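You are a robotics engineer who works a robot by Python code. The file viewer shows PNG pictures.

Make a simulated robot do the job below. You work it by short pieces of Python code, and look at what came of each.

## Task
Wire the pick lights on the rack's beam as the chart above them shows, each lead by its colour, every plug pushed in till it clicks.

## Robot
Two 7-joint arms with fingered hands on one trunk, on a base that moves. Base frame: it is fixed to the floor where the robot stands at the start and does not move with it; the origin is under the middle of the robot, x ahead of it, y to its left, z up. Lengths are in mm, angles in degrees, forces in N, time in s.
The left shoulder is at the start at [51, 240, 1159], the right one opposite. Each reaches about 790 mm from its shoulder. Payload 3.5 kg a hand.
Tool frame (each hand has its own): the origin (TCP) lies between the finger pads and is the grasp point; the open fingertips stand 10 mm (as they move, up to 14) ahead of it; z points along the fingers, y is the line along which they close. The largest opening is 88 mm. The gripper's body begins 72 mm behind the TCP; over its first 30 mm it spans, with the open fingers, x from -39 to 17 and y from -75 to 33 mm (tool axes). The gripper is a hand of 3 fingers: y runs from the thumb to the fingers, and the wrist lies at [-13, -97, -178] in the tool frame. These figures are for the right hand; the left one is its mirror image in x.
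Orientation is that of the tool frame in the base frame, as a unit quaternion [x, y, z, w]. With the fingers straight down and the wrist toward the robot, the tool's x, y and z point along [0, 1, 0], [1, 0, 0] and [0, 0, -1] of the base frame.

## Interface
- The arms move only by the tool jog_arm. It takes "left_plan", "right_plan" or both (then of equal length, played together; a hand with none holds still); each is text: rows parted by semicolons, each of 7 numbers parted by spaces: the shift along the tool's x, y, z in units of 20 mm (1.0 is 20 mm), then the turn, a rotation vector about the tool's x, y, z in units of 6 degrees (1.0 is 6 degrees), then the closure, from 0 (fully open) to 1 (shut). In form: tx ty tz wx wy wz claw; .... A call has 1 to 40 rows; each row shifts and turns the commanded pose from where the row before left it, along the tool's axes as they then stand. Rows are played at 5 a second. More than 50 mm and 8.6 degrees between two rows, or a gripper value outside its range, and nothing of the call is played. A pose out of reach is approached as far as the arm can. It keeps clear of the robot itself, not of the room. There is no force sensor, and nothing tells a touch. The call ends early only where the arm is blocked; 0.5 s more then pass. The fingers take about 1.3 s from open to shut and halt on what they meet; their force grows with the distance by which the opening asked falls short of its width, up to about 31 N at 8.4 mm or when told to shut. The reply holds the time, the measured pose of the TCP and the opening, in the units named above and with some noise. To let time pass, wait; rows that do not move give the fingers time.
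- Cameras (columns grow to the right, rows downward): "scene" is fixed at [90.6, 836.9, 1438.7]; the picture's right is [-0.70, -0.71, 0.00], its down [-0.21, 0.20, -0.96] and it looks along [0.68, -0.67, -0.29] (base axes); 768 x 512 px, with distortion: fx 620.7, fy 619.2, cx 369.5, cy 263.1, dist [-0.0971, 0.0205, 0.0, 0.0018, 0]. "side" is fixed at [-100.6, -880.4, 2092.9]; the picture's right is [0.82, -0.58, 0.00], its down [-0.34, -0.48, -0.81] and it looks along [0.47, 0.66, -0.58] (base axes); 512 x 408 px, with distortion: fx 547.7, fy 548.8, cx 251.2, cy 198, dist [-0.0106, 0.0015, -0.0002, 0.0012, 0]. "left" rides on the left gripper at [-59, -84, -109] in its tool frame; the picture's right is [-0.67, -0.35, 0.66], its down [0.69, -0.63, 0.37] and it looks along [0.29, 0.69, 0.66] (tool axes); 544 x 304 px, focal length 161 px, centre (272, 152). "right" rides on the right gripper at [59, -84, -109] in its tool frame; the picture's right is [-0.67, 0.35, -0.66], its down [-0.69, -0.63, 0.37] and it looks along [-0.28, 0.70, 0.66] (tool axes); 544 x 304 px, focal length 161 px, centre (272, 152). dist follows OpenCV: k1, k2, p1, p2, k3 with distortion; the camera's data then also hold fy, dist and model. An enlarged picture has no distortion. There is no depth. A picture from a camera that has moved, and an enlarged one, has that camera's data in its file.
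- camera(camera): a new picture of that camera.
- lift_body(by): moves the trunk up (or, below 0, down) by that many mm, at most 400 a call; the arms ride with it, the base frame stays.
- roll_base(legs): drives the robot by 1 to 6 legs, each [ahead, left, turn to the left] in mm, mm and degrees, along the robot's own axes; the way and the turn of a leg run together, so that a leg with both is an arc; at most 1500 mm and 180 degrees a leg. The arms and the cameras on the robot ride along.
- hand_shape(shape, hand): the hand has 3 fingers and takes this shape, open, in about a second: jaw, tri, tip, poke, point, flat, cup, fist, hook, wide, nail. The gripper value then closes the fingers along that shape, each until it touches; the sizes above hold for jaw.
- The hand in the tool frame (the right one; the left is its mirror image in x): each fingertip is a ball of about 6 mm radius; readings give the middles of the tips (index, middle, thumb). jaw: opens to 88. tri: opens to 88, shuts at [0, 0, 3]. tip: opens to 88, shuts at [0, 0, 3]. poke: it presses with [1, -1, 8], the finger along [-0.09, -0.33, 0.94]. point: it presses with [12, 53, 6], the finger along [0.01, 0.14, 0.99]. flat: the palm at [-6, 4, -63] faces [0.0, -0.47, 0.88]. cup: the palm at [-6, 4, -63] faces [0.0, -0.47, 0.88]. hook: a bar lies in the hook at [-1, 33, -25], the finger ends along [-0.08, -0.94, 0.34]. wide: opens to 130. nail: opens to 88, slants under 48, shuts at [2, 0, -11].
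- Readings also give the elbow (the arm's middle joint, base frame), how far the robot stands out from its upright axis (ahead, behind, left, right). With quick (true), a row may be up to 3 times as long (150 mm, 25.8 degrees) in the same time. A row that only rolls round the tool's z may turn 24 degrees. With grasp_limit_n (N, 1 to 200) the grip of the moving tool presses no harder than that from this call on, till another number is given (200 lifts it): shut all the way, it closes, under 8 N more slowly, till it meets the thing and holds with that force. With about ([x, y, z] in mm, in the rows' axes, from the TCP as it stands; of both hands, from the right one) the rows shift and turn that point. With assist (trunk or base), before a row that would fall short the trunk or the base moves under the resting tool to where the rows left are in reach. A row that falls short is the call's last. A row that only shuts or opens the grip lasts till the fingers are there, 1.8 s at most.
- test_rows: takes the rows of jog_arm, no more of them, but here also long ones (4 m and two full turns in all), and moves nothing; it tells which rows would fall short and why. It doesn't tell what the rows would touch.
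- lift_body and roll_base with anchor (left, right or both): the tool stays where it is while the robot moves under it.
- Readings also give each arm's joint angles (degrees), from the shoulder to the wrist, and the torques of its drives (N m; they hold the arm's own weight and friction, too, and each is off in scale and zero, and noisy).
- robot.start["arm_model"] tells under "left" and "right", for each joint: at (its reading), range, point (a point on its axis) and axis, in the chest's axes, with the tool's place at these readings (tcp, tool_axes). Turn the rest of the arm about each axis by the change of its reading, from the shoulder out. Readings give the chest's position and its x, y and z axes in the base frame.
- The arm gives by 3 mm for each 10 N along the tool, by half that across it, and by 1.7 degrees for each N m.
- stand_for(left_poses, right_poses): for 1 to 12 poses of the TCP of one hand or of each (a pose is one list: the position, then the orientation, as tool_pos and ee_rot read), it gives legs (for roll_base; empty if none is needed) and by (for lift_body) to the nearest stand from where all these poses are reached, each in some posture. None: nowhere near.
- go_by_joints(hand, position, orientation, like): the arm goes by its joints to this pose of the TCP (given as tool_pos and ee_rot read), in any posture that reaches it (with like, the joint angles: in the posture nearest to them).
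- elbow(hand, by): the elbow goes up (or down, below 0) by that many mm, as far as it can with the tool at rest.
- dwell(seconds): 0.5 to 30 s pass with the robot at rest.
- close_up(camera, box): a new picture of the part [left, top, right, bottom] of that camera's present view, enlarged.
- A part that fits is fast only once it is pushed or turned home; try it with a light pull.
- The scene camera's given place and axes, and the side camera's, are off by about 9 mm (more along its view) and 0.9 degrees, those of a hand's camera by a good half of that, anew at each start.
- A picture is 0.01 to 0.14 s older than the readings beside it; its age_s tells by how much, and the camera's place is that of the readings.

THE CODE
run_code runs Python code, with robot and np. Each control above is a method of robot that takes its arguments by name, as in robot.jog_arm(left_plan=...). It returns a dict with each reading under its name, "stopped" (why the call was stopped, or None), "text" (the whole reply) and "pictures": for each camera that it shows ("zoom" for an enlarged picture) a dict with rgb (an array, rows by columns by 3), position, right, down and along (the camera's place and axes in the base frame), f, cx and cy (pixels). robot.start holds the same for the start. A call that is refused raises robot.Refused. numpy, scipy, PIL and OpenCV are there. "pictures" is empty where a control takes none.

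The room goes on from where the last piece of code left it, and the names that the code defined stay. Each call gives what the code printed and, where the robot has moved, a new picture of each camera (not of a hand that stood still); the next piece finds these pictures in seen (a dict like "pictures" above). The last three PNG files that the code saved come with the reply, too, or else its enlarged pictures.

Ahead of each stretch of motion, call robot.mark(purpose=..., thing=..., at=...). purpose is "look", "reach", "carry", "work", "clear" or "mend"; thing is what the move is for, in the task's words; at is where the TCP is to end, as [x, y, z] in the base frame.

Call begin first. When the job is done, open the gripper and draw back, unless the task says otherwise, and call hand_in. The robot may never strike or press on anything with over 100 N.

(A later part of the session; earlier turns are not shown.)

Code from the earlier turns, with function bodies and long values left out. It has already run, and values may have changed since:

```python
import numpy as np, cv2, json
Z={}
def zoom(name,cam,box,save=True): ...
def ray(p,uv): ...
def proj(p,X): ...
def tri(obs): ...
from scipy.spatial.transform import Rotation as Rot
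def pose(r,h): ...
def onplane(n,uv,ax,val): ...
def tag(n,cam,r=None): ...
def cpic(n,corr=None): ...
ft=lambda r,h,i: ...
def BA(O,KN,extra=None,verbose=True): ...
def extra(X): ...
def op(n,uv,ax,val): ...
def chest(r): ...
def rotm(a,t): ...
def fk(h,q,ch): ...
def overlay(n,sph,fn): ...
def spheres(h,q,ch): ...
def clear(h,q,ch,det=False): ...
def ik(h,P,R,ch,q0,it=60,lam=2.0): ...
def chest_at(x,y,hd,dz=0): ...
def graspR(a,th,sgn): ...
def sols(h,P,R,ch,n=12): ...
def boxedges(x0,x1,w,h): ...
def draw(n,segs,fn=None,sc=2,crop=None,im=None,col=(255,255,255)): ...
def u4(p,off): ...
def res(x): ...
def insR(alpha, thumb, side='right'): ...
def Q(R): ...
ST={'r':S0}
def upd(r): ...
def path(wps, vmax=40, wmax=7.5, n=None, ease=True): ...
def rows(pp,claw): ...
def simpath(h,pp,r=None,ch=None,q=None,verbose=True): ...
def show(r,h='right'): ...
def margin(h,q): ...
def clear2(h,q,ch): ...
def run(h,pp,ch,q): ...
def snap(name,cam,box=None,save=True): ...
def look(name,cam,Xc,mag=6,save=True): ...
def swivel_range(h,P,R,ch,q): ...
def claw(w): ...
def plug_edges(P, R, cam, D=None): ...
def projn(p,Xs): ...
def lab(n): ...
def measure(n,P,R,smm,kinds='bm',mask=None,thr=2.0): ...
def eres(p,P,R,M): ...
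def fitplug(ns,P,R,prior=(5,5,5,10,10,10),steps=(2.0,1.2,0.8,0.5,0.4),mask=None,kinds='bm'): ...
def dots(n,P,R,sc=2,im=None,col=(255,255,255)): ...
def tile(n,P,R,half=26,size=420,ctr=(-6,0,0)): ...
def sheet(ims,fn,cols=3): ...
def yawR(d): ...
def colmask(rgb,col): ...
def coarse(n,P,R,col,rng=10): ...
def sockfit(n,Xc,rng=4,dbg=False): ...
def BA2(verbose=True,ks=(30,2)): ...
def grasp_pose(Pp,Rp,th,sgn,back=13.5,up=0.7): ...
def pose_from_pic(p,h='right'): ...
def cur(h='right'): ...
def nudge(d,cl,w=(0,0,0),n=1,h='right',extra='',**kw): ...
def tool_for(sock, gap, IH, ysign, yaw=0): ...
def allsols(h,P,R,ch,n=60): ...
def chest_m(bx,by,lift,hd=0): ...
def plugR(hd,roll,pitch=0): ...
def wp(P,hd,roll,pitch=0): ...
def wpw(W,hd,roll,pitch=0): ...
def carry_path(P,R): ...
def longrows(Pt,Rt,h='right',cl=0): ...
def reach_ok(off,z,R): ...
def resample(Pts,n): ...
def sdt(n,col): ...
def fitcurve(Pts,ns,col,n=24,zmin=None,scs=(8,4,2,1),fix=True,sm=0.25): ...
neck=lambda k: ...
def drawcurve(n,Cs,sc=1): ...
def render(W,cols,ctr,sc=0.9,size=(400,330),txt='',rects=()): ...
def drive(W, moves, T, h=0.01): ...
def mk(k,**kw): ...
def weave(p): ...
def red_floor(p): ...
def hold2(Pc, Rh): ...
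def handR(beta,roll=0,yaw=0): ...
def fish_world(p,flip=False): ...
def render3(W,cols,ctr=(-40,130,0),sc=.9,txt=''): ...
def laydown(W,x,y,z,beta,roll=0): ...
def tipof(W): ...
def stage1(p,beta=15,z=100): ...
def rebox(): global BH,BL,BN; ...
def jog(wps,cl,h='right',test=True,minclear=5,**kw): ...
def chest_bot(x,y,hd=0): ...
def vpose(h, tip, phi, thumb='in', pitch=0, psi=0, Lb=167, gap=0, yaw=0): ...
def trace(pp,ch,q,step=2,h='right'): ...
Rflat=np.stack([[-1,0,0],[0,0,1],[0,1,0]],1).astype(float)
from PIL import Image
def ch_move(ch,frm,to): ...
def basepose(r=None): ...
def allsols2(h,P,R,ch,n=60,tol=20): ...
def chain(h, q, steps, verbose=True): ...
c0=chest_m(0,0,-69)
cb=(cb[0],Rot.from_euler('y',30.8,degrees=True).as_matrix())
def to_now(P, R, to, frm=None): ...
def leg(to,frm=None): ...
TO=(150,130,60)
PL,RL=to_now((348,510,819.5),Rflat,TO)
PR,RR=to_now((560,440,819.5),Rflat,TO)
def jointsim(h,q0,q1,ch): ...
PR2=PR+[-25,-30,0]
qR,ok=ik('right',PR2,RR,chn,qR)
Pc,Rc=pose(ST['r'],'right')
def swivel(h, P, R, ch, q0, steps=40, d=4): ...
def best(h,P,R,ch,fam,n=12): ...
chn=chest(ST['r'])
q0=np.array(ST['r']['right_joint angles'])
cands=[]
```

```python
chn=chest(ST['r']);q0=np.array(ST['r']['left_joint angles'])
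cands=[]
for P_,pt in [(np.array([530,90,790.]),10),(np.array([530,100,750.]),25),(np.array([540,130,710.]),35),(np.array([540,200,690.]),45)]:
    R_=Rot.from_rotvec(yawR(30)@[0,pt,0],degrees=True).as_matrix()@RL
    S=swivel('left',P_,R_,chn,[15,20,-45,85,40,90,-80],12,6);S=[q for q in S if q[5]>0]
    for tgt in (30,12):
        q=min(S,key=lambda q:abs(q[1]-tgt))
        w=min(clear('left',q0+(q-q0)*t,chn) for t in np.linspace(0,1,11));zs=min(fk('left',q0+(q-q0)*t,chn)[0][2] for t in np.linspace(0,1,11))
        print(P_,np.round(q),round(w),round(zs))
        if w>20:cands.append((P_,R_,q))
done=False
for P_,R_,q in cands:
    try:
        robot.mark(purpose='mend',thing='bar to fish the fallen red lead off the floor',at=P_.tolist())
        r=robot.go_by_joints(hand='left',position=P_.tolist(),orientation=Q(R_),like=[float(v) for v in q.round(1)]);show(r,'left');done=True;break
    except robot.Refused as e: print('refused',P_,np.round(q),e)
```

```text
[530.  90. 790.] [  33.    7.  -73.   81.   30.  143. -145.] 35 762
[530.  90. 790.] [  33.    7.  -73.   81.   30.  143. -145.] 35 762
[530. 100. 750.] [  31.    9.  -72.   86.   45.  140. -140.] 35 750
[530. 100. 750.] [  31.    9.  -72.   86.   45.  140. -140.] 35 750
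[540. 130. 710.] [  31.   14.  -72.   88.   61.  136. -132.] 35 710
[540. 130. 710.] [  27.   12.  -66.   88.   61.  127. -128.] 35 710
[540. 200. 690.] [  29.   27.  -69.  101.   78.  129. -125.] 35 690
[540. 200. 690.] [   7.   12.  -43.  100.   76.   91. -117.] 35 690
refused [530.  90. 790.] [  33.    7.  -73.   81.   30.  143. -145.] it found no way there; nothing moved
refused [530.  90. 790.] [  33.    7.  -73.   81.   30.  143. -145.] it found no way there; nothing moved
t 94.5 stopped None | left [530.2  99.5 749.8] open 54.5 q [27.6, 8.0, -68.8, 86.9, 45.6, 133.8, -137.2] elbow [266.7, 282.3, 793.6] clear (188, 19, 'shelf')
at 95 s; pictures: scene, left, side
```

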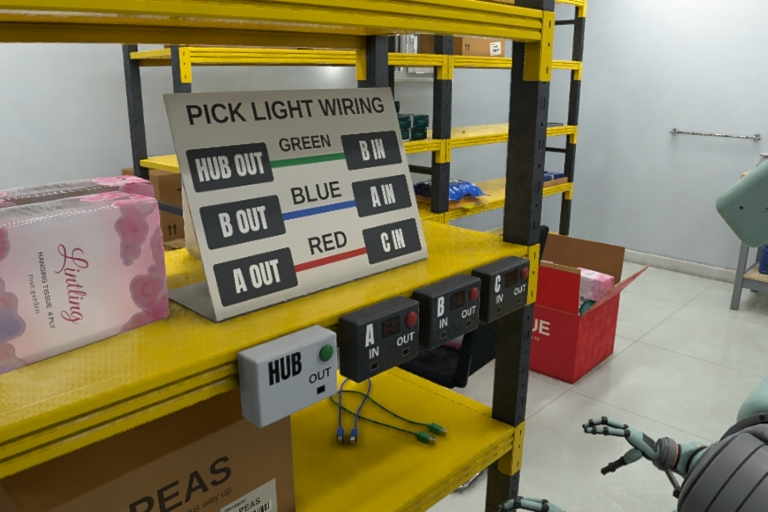

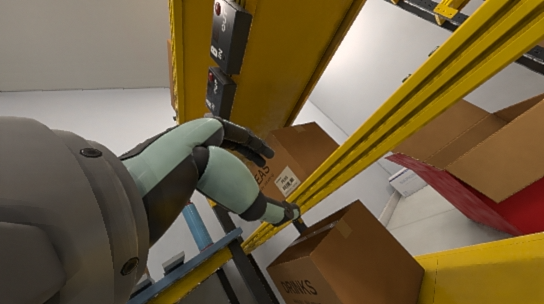

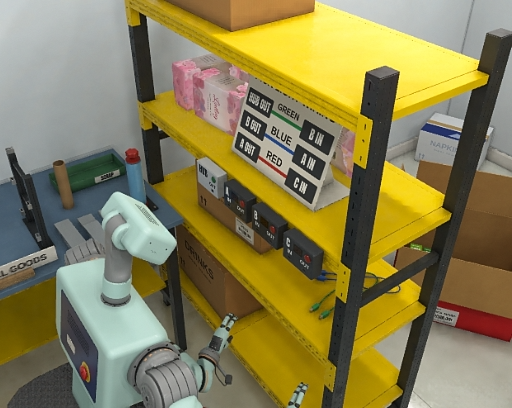

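```python
def simbase(lg,r=None,n=12,frm=None):
    r=r or ST['r'];frm=basepose(r);ch=chest(r);w={'left':(1e9,),'right':(1e9,)}
    for t in np.linspace(0,1,n):
        th=np.radians(lg[2]*t);d=np.array(lg[:2])*t
        if abs(th)>1e-4:d=np.array([[np.sin(th),-(1-np.cos(th))],[1-np.cos(th),np.sin(th)]])/th@d
        p=frm[:2]+(yawR(frm[2])@np.array([*d,0]))[:2];c=ch_move(ch,frm,(*p,frm[2]+lg[2]*t))
        for h in w:w[h]=min(w[h],clear(h,np.array(r[h+'_joint angles']),c,True))
    print('end',p,frm[2]+lg[2],w);return min(w['left'][0],w['right'][0])
lg=leg(TO);print(lg)
if simbase(lg)>30:
    robot.mark(purpose='mend',thing='bar to fish the fallen red lead off the floor',at=[315,535,750])
    r=robot.roll_base(legs=[lg]);show(r,'left');show(r,'right');print(basepose())
```

```text
[96.1, 54.0, 60.1]
end [150.1 130. ] 60.0 {'left': (101, 19, 'bench'), 'right': (33, 12, 'shelf')}
t 97.8 stopped None | left [317.6 531.8 748.9] open 54.5 q [27.5, 8.1, -68.8, 86.8, 45.5, 133.8, -137.1] elbow [27.9, 395.7, 793.3] clear (103, 19, 'bench')
t 97.8 stopped None | right [597.1 380.  739.7] open 81.2 q [1.0, 53.7, -33.0, 98.7, 28.4, 48.7, -13.8] elbow [587.1, -56.7, 892.3] clear (34, 12, 'shelf')
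[151.1 126.5  59.3]
at 98 s; pictures: scene, right, left, side
```

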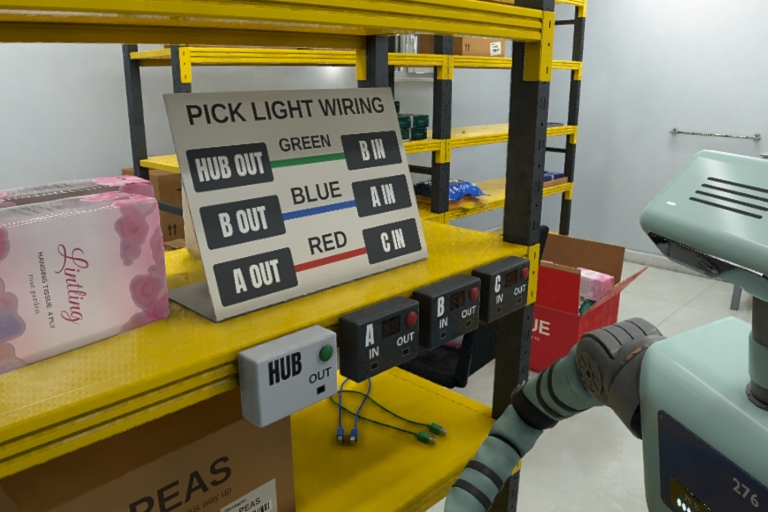

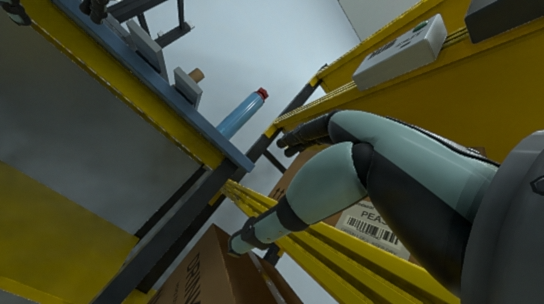

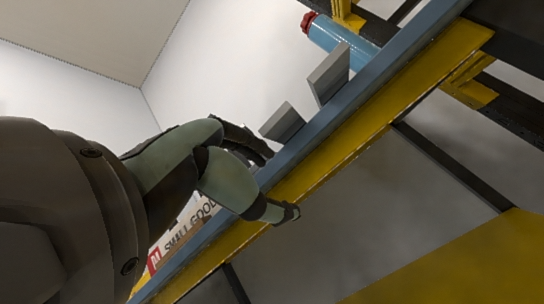

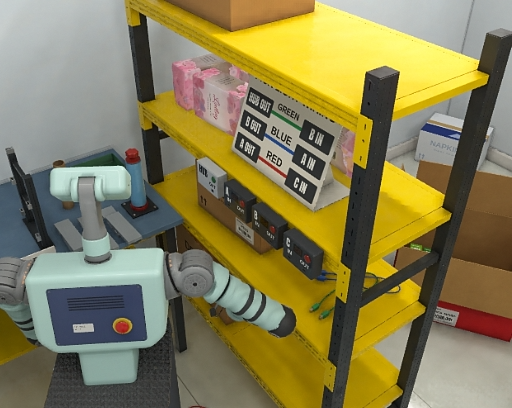

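```python
import cv2
def boxpts(lo,hi):
    return np.array([[x,y,z] for x in (lo[0],hi[0]) for y in (lo[1],hi[1]) for z in (lo[2],hi[2])],float)
EDG=[(0,1),(2,3),(4,5),(6,7),(0,2),(1,3),(4,6),(5,7),(0,4),(1,5),(2,6),(3,7)]
def over(n,boxes,fn,s=2,pts=None):
    p=cpic(n);im=cv2.resize(Z[n]['rgb'],None,fx=s,fy=s,interpolation=cv2.INTER_CUBIC).copy()
    for B in boxes:
        uv=np.array([proj(p,X) for X in B])
        for a,b in EDG:cv2.line(im,tuple(((uv[a]+.5)*s-.5).round().astype(int).tolist()),tuple(((uv[b]+.5)*s-.5).round().astype(int).tolist()),(0,255,0),1,cv2.LINE_AA)
    for X in (pts if pts is not None else []):
        u=(np.array(proj(p,X))+.5)*s-.5;cv2.circle(im,tuple(u.round().astype(int).tolist()),3,(255,0,255),1)
    Image.fromarray(im).save(fn)
barB=boxpts((321,580,813.5),(375.5,767,825.5));barA=boxpts((407.5,582,813.5),(462,769,825.5))
look('Lb1','left',np.array([390,600,820.]),3.5,save=False);look('Rb1','right',np.array([390,600,820.]),4,save=False)
over('Lb1',[barA,barB],'a.png');over('Rb1',[barA,barB],'b.png')
```

```text
at 100 s; pictures: a.png, b.png
```

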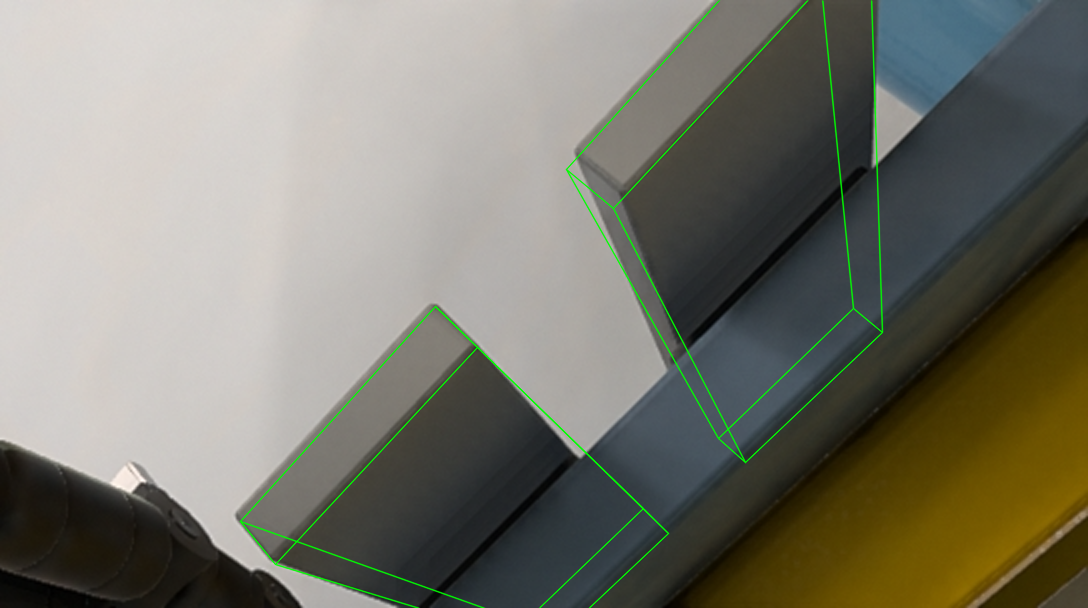

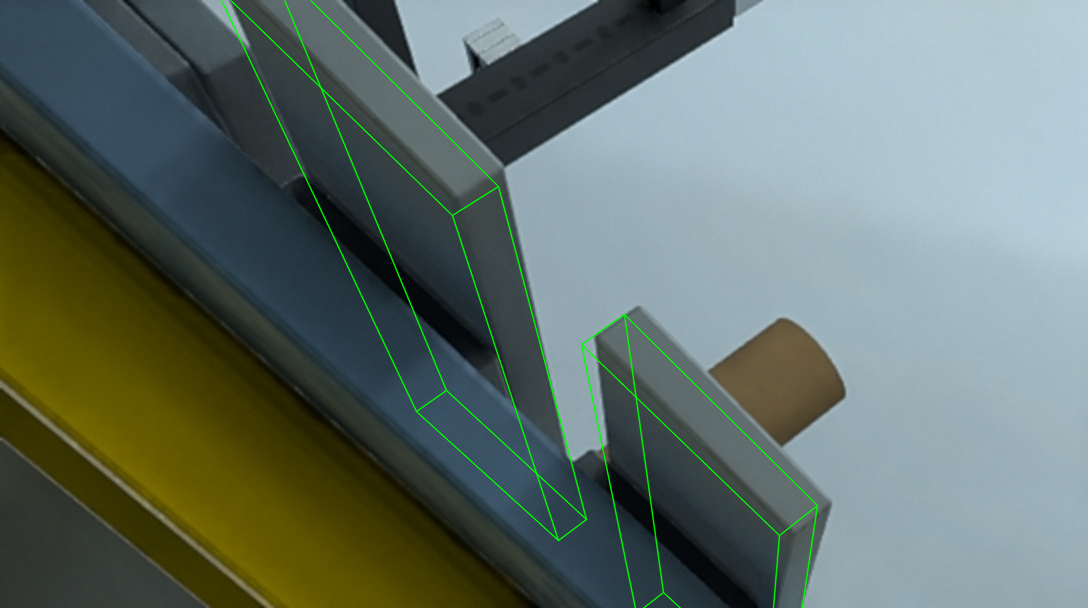

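```python
def t2(a,ua,b,ub,s=2): return tri([(cpic(a),(np.array(ua)+.5)/s-.5),(cpic(b),(np.array(ub)+.5)/s-.5)])
for nm,ua,ub in [('B TR',(435,304),(640,307)),('B BR',(478,346),(597,337)),('B TL',(236,517),(832,503)),('B BL',(273,562),(790,531)),('A TL',(575,150),(504,165)),('A BL',(622,192),(458,198))]:
    print(nm,t2('Lb1',ua,'Rb1',ub))
P0,R0=cur('left');chn=chest(ST['r'])
wps=[(np.array([347,540,818.]),Rflat),(np.array([348,570,820.]),Rflat)]
pp=path([(P0,R0)]+wps+[(np.array([348,600,820.]),Rflat)])
qe=trace(pp,chn,np.array(ST['r']['left_joint angles']),2,'left')
print(robot.test_rows(left_plan=rows(pp,0))['text'][:400])
```

```text
B TR (array([378.4, 645.6, 857.8]), [6.3, 6.3])
B BR (array([377.9, 648.6, 843.5]), [5.6, 5.6])
B TL (array([417.8, 486.6, 782. ]), [68.9, 68.9])
B BL (array([424.3, 460.8, 763.7]), [68.1, 68.1])
A TL (array([400.4, 533.6, 806.2]), [7.1, 7.1])
A BL (array([400.4, 533.5, 796. ]), [6.4, 6.4])
0 [317.6 531.8 748.9] [  28.    8.  -69.   86.   46.  134. -137.] el [ 29.1 396.8 793. ] (103, 19, 'bench') True
2 [333.2 532.7 785.9] [  29.    6.  -67.   84.   38.  132. -138.] el [ 43.6 396.3 795.3] (111, 19, 'bench') True
4 [345.4 537.4 814.5] [  32.    4.  -66.   77.   28.  132. -138.] el [ 58.1 402.2 800. ] (116, 19, 'bench') True
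6 [348.  583.9 820. ] [  38.    8.  -66.   73.   32.  132. -133.] el [ 64.  435.4 813.1] (69, 20, 'bench') True
7 [348. 600. 820.] [  40.    9.  -66.   72.   35.  132. -132.] el [ 65.2 446.  818. ] (53, 20, 'bench') True
every row is in reach
left fingertips at the last pose, as now bent (base frame): [[351.0, 605.0, 855.0], [337.0, 604.0, 855.0], [346.0, 603.0, 787.0]]
at 102 s; pictures: scene, side
```

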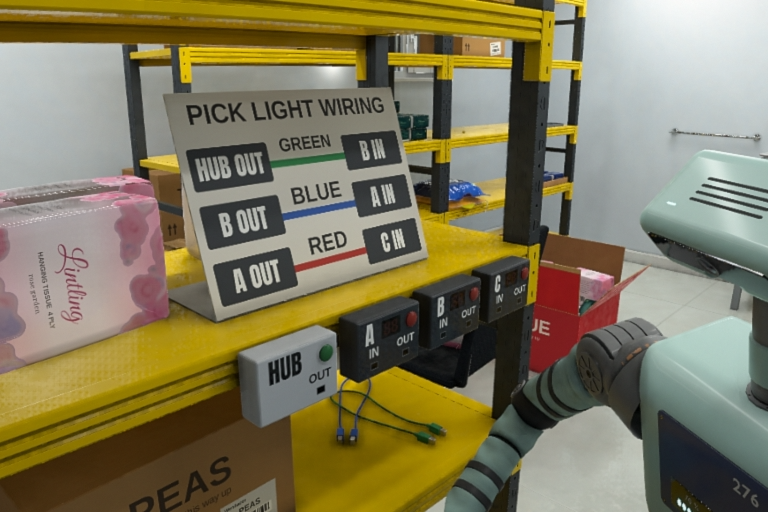

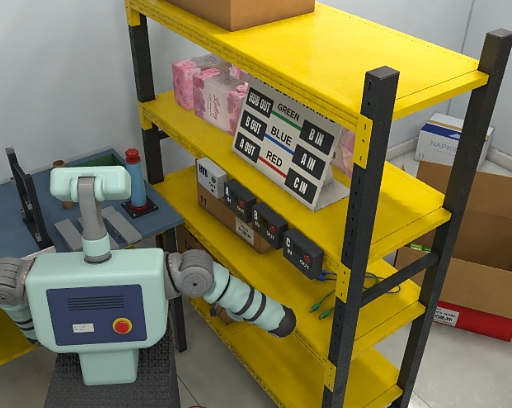

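```python
for nm,ua,ub in [('B TR',(435,304),(504,165)),('B BR',(478,346),(458,198)),('A TL',(575,150),(640,307)),('A BL',(622,192),(597,337))]:
    print(nm,t2('Lb1',ua,'Rb1',ub))
robot.mark(purpose='mend',thing='bar to fish the fallen red lead off the floor',at=[348,600,820])
wps=[(np.array([347,542,819.]),Rflat),(np.array([349,588,820.5]),Rflat)]
jog(wps,(claw(55),claw(40)),'left',vmax=30)
look('Lb2','left',np.array([349,595,820.]),3,save=False);look('Rb2p','right',np.array([349,590,820.]),5,save=False)
tips=lambda h:[pose(ST['r'],h)[0]+pose(ST['r'],h)[1]@np.array(t) for t in ST['r'][h+'_fingertips']]
over('Lb2',[barB],'a.png',pts=tips('left'));over('Rb2p',[barB],'b.png',pts=tips('left'));print(tips('left'))
```

```text
B TR (array([374.9, 578.5, 827.2]), [2.2, 2.2])
B BR (array([375.1, 578.9, 814.9]), [1.9, 1.9])
A TL (array([409.9, 579.8, 827.1]), [1.6, 1.6])
A BL (array([409.7, 580.1, 815. ]), [1.6, 1.6])
7 rows, worst (65, 20, 'bench', 7)
t 104.2 stopped None | left [347.1 592.1 823.4] open 40.4 q [37.7, 8.1, -64.5, 73.9, 32.6, 131.1, -132.5] elbow [60.6, 436.8, 811.3] clear (63, 20, 'bench')
   err mm [-1.9  4.1  2.9] deg [ 0.1 -0.2  0. ]
[array([352. , 595.3, 848.9]), array([337.8, 595. , 849.1]), array([347.3, 594.4, 797.1])]
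at 105 s; pictures: scene, left, side, a.png, b.png
```

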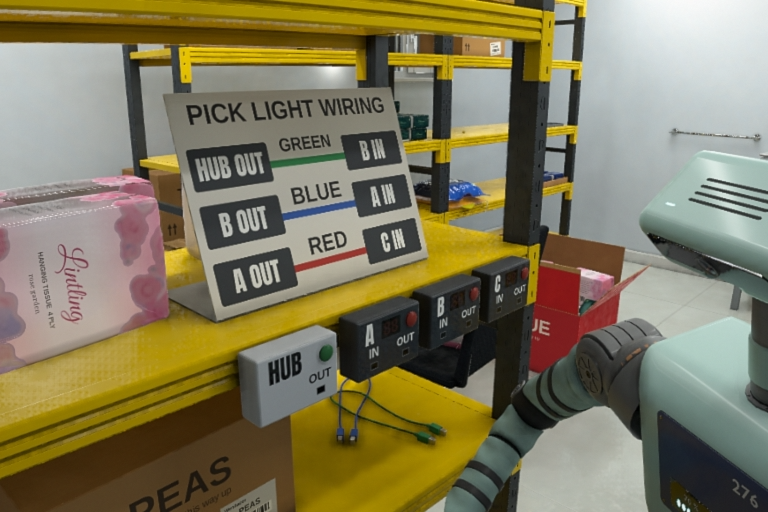

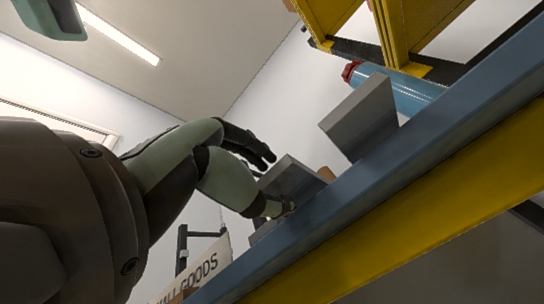

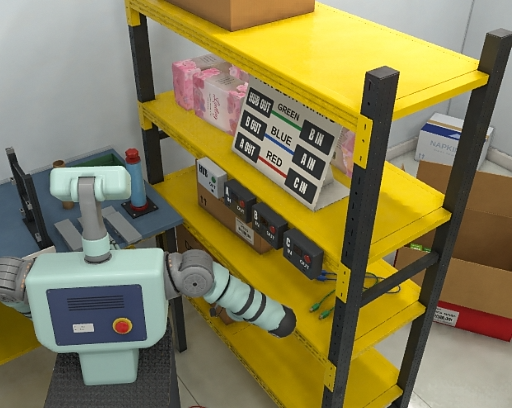

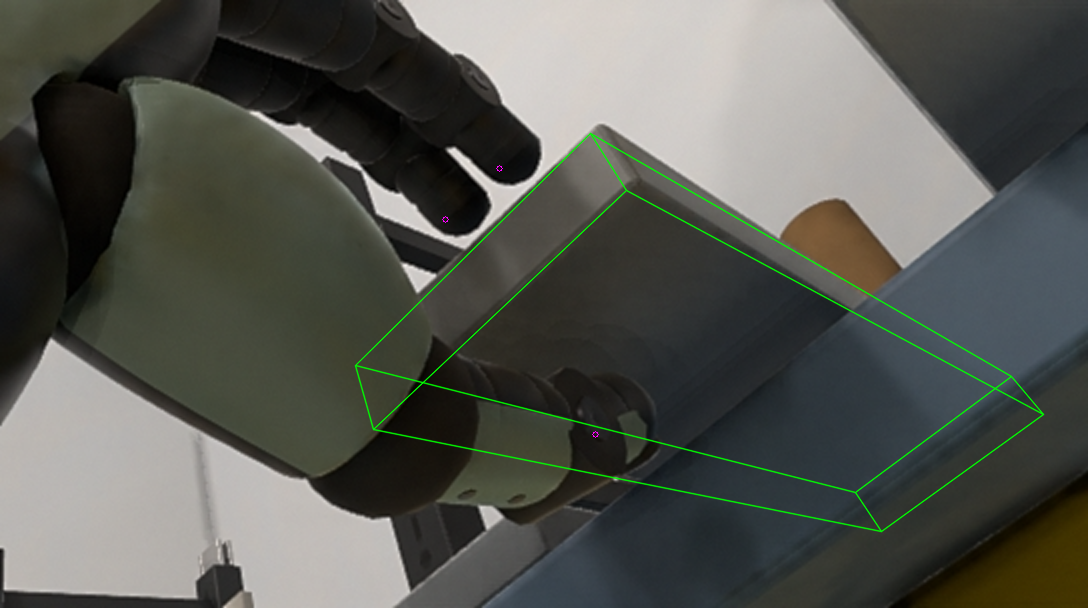

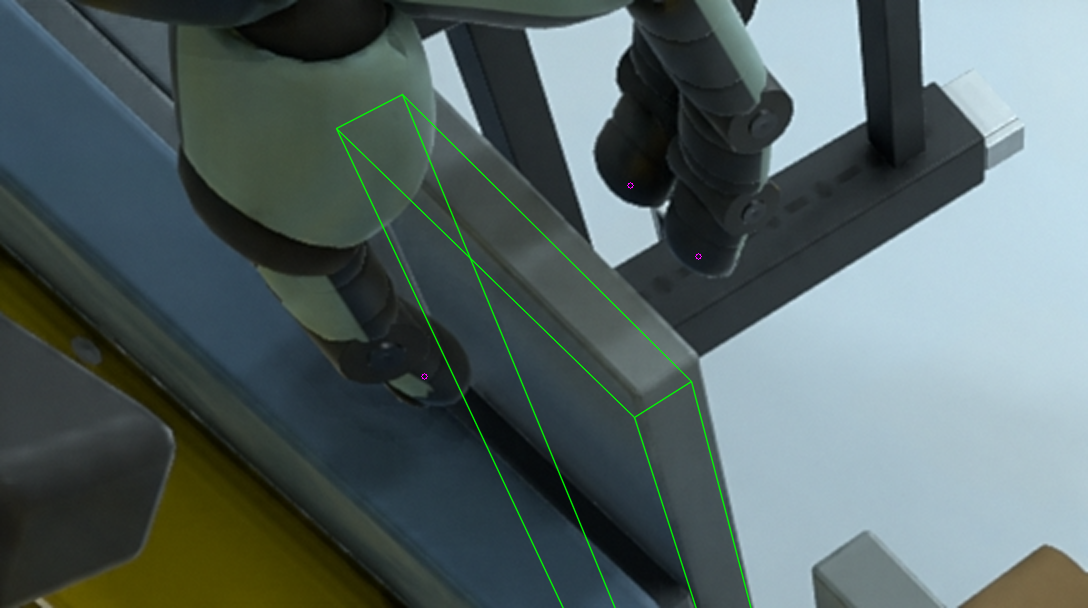

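```python
P0,R0=cur('left')
d=np.array([348.5,604,821.0])-P0;print(d)
r=nudge(d,claw(24),n=2,h='left',extra='; 0 0 0 0 0 0 1',grasp_limit_n=200)
print(r['left_fingertips'],r['left_joint torques'])
r=nudge([0,-4,10],1,n=2,h='left');print(r['left_fingertips'],r['left_joint torques'])
look('Lb3','left',np.array([349,630,825.]),2.5,save=False);look('Rb3','right',np.array([349,620,825.]),4,save=False);look('Sb3','side',np.array([370,700,820.]),5,save=False)
sh=np.array([0,-5.5,11.3])
over('Lb3',[barB+sh],'a.png');over('Rb3',[barB+sh],'b.png');over('Sb3',[barB+sh,barA],'c.png')
```

```text
[ 1.4 11.9 -2.4]
t 109.0 stopped None | left [348.2 600.5 819.5] open 8.2 q [38.9, 8.3, -64.4, 71.9, 34.1, 131.1, -130.8] elbow [65.6, 443.0, 818.1] clear (52, 20, 'bench')
[[-5.4, 10.1, 3.4], [7.0, 9.7, 2.5], [-0.7, -10.8, 2.1]] [6.66, -0.23, 2.26, 2.76, -0.18, -0.04, 0.12]
t 109.9 stopped None | left [348.5 597.6 829.1] open 7.7 q [39.2, 9.2, -65.1, 75.1, 34.4, 131.4, -133.7] elbow [61.7, 444.6, 817.3] clear (56, 20, 'bench')
[[-5.0, 9.6, 2.8], [6.4, 9.7, 3.2], [-0.3, -11.7, 2.3]] [7.2, -0.06, 2.82, 3.25, -0.72, -0.32, 0.1]
at 111 s; pictures: scene, left, side, a.png, b.png, c.png
```

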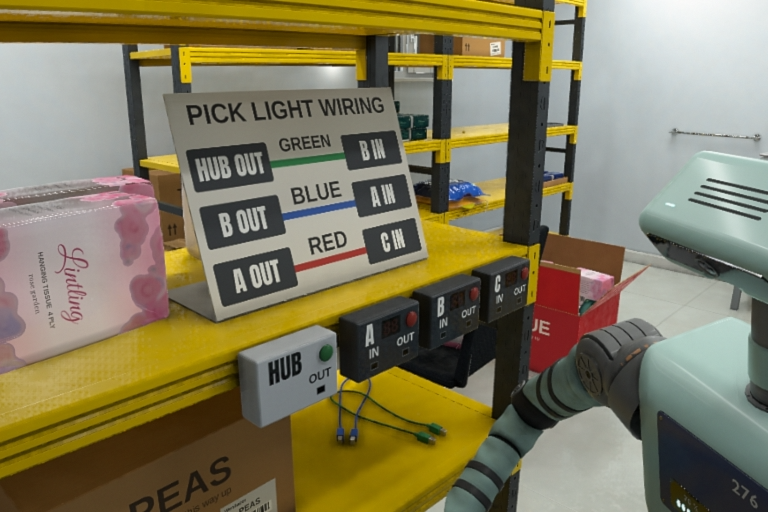

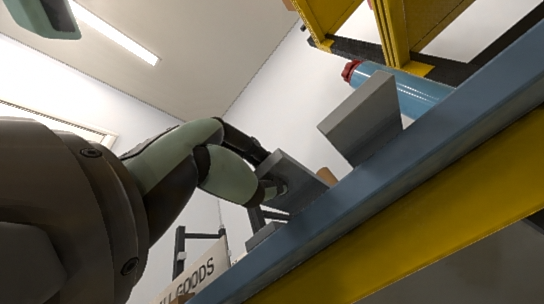

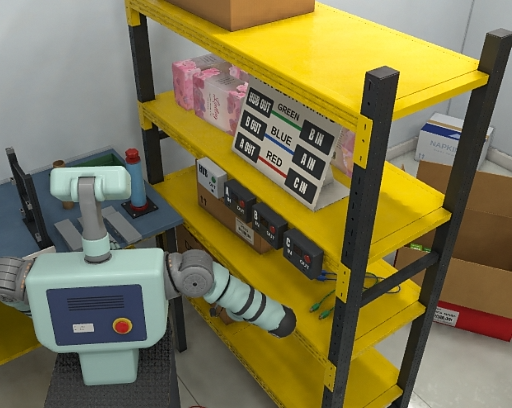

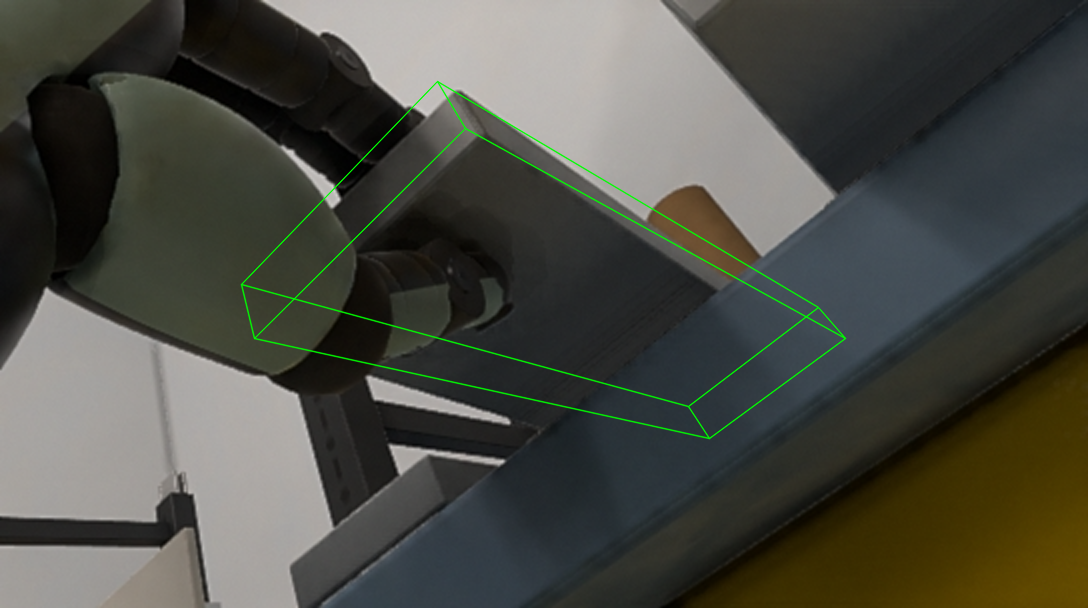

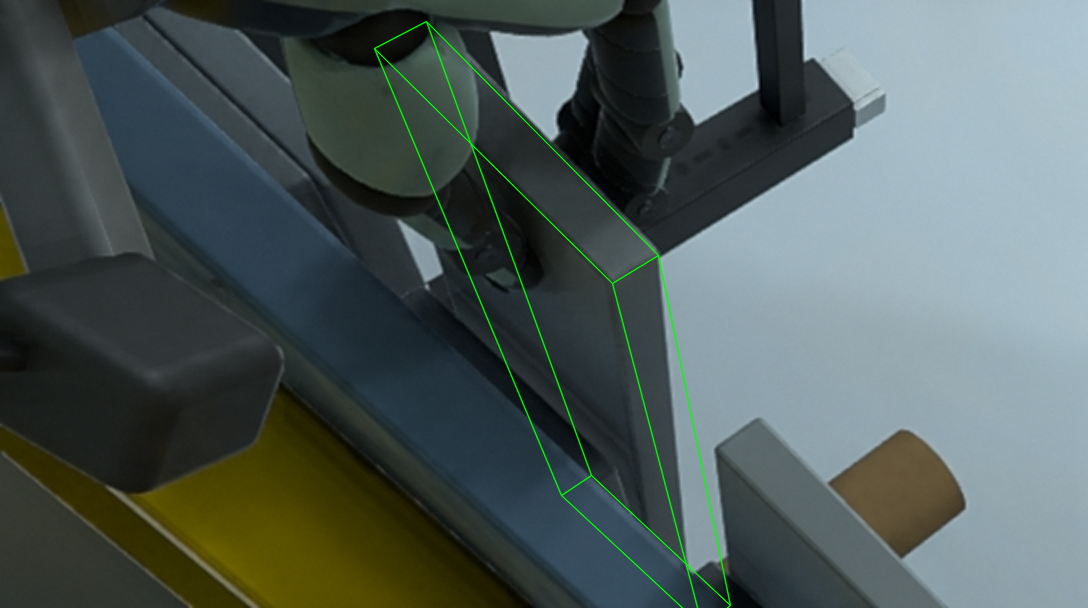

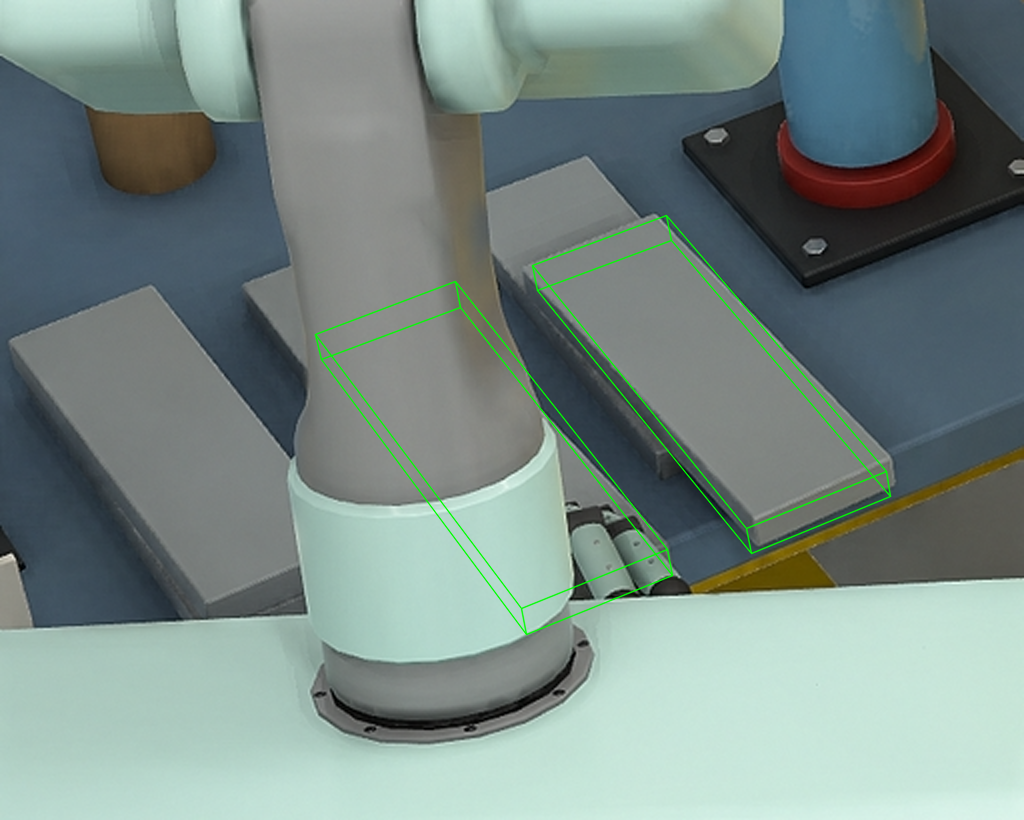

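```python
robot.mark(purpose='mend',thing='bar to fish the fallen red lead off the floor',at=[348,592,875])
r=nudge([0,-6,45],1,n=4,h='left');print(r['left_fingertips'],r['left_joint torques'])
look('Lb4','left',np.array([349,660,850.]),2.2,save=False);look('Rb4','right',np.array([349,660,850.]),3.5,save=False)
def barpts(h,ang=0,back=24,r=None,yaw=0):
    P,R=pose(r or ST['r'],h);G=Rot.from_euler('xy',[ang,yaw],degrees=True).as_matrix()
    B=boxpts((-27.3,-6,-back),(27.3,6,187-back));return P+(B@G.T+[0,0,3])@R.T
over('Lb4',[barpts('left'),barpts('left',15)],'a.png');over('Rb4',[barpts('left'),barpts('left',15)],'b.png')
```

```text
t 111.9 stopped None | left [349.  591.6 873.2] open 6.9 q [39.0, 11.2, -63.1, 85.7, 36.2, 125.7, -138.6] elbow [54.5, 454.1, 817.5] clear (72, 20, 'bench')
[[-5.9, 9.4, 4.2], [8.3, 7.7, 3.1], [-6.0, -10.3, 2.4]] [7.92, -0.63, 2.79, 3.06, -0.77, -0.27, 0.15]
at 112 s; pictures: scene, left, side, a.png, b.png
```

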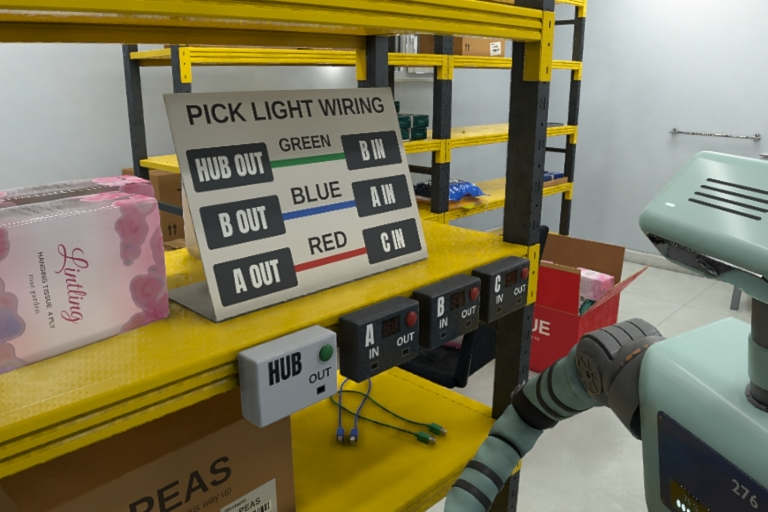

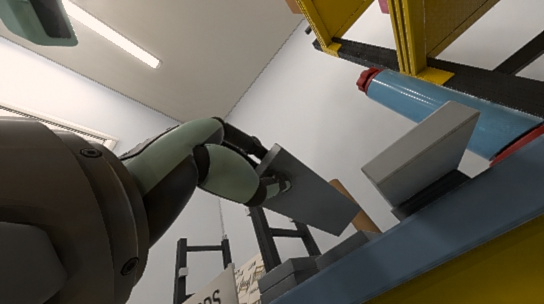

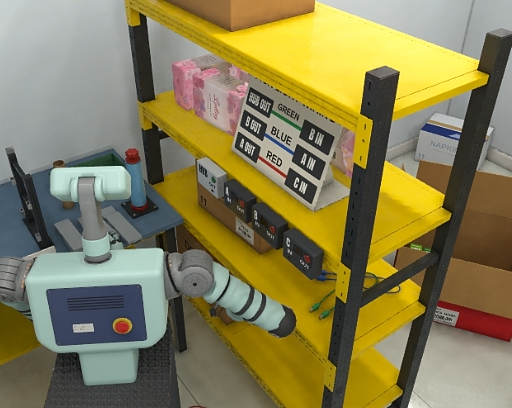

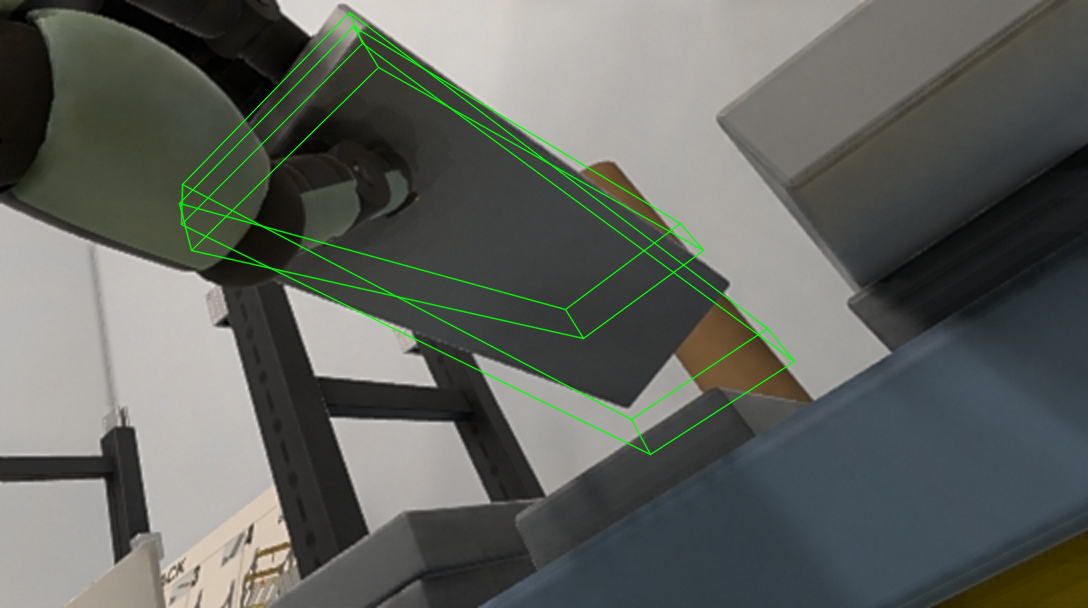

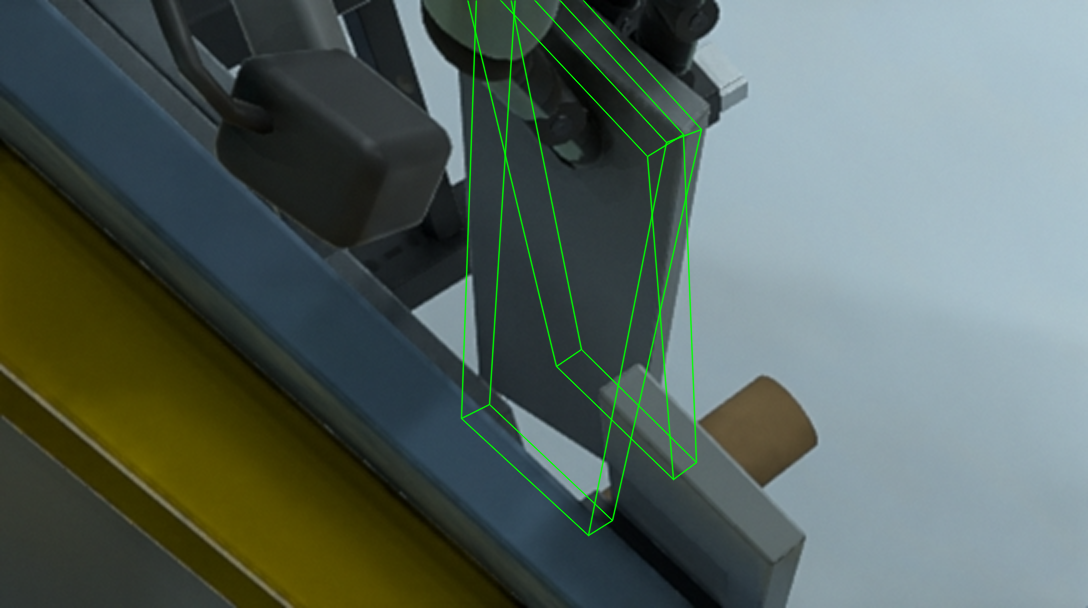

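```python
r=robot.dwell(seconds=2.0);show(r,'left');print(r['left_fingertips'],r['left_joint torques'])
look('Lb5','left',np.array([349,660,850.]),2.2,save=False);look('Rb5','right',np.array([349,610,870.]),5,save=False)
over('Lb5',[barpts('left',9)],'a.png');over('Rb5',[],'b.png')
```

```text
t 116.3 stopped None | left [350.  590.  872.7] open 5.7 q [39.1, 11.1, -63.2, 85.6, 36.3, 125.6, -138.7] elbow [54.5, 454.1, 817.5] clear (73, 20, 'bench')
[[-5.9, 9.4, 4.2], [9.9, 6.3, 1.7], [-6.5, -11.0, 2.0]] [7.44, -0.2, 2.87, 3.25, -0.71, -0.31, 0.12]
at 117 s; pictures: scene, left, side, a.png, b.png
```

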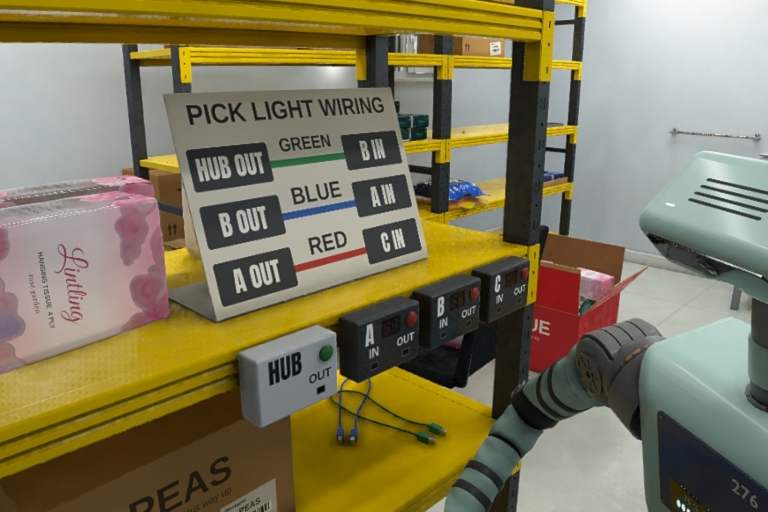

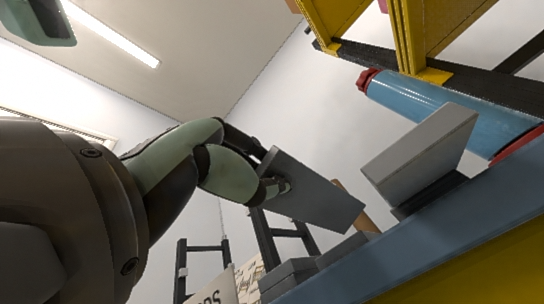

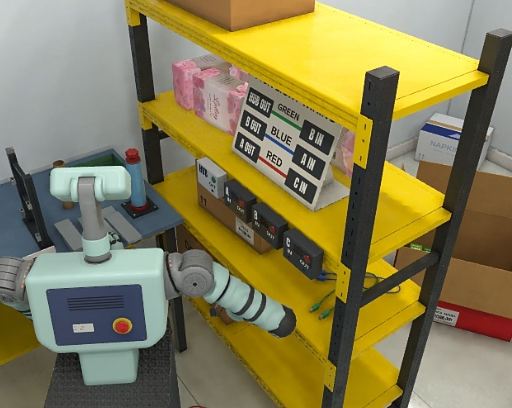

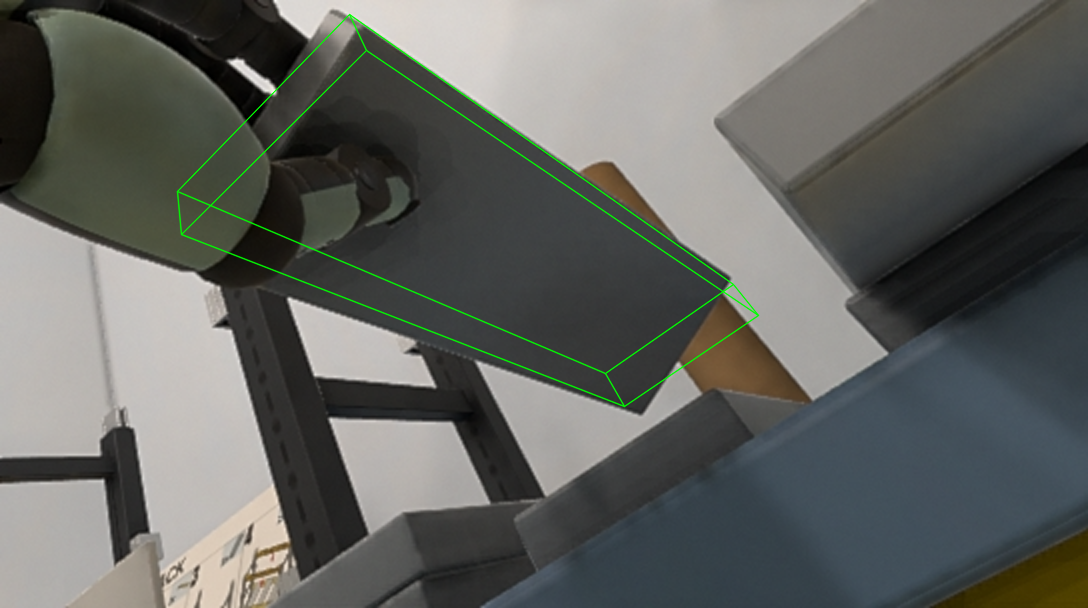

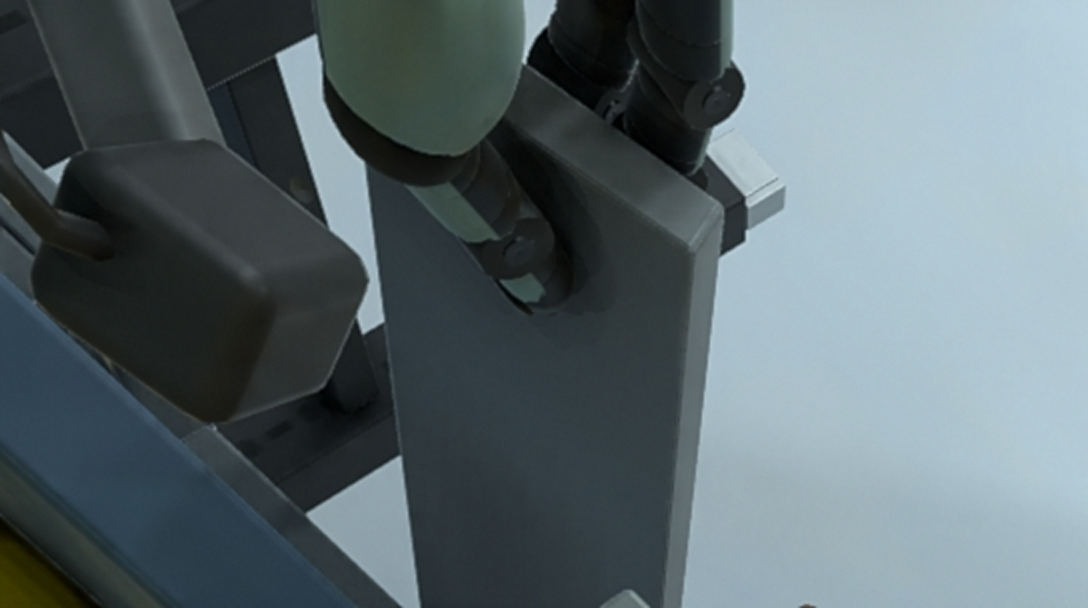

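```python
from scipy.optimize import least_squares
BW,BT,BLn=27.3,6,187
def barmodel(h,x,r=None):
    # x: shift(3) of the grip point, rotvec (deg) in tool axes; bar frame: z along the bar, origin 24 mm from the near end
    P,R=pose(r or ST['r'],h);G=Rot.from_rotvec(x[3:],degrees=True).as_matrix()
    return P+R@(np.array([0,0,3])+x[:3]),R@G
def barcorner(sx,sy,far): return np.array([sx*BW,sy*BT,(BLn-24) if far else -24])
def fitbar(h,obs,x0=np.zeros(6),r=None):
    def f(x):
        O,G=barmodel(h,x,r);e=[]
        for n,c,uv in obs:e+=list(np.array(proj(cpic(n),O+G@barcorner(*c)))-((np.array(uv)+.5)/2-.5))
        return np.array(e+list((x[:3]-x0[:3])*[0.2,0.6,0.2]))
    s=least_squares(f,x0);print(s.x,'res',s.fun[:-3]);return s.x
def barbox(h,x,r=None):
    O,G=barmodel(h,x,r);return O+boxpts((-BW,-BT,-24),(BW,BT,BLn-24))@G.T
xL=fitbar('left',[('Lb5',(-1,-1,1),(730,278)),('Lb5',(1,-1,1),(641,413)),('Lb5',(-1,1,0),(333,9)),('Lb5',(-1,-1,0),(359,24)),('Rb5',(-1,1,0),(723,208)),('Rb5',(-1,-1,0),(690,252))])
over('Lb5',[barbox('left',xL)],'a.png');over('Rb5',[barbox('left',xL)],'b.png',pts=tips('left'))
```

```text
[  1.3   0.1   0.7   7.5   0.8 -19.3] res [ 0.   0.2  0.  -0.2 -5.4  0.6 -4.1  1.8  0.   3.6  1.7  3. ]
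at 117 s; pictures: a.png, b.png
```

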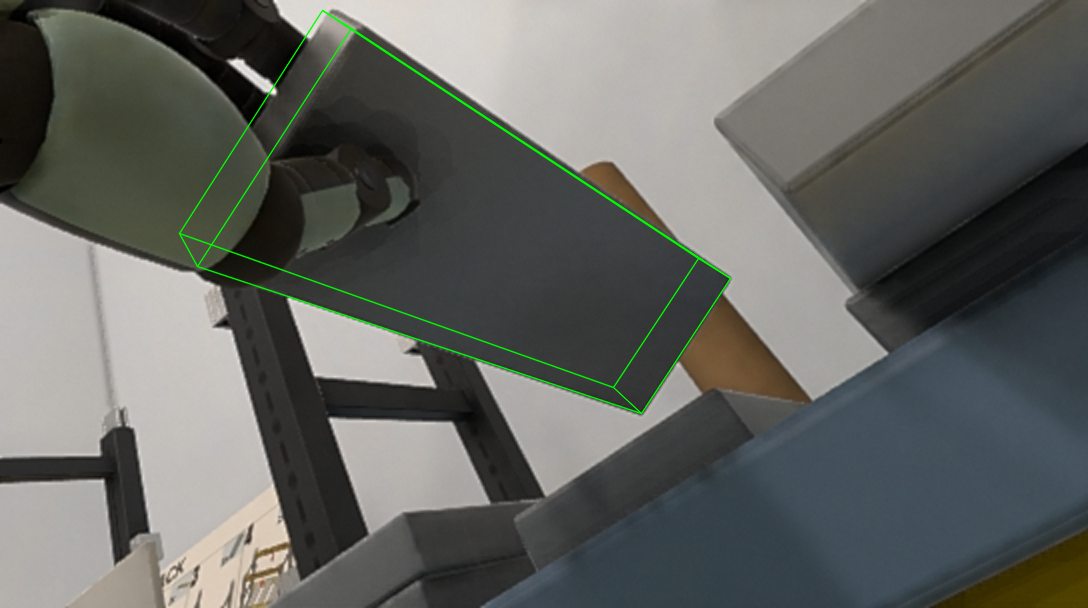

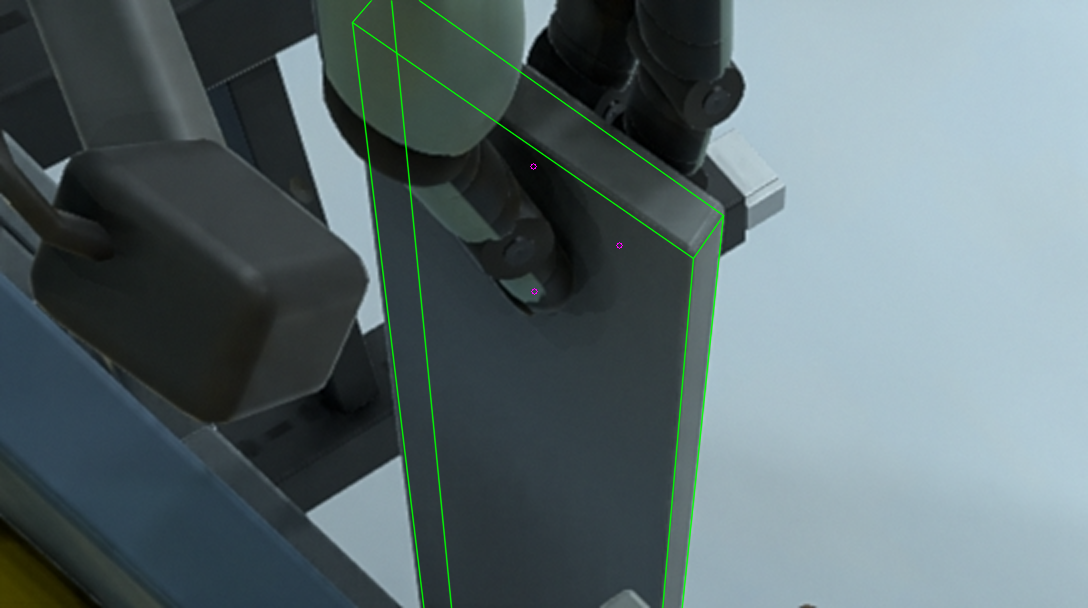

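```python
r=robot.dwell(seconds=3.0);show(r,'left');print(r['left_fingertips'],r['left_joint torques'])
look('Lb6','left',np.array([349,660,850.]),2.2,save=False);look('Rb6','right',np.array([349,610,870.]),5,save=False)
over('Lb6',[barbox('left',xL)],'a.png');over('Rb6',[barbox('left',xL)],'b.png',pts=tips('left'))
```

```text
t 121.8 stopped None | left [350.1 590.  872.7] open 6.1 q [39.1, 11.1, -63.2, 85.7, 36.3, 125.6, -138.7] elbow [54.5, 454.1, 817.5] clear (73, 20, 'bench')
[[-5.8, 10.1, 2.9], [13.1, 10.0, 3.3], [1.3, -10.8, 1.7]] [7.46, -0.27, 2.94, 3.34, -0.71, -0.24, 0.12]
at 122 s; pictures: scene, left, side, a.png, b.png
```

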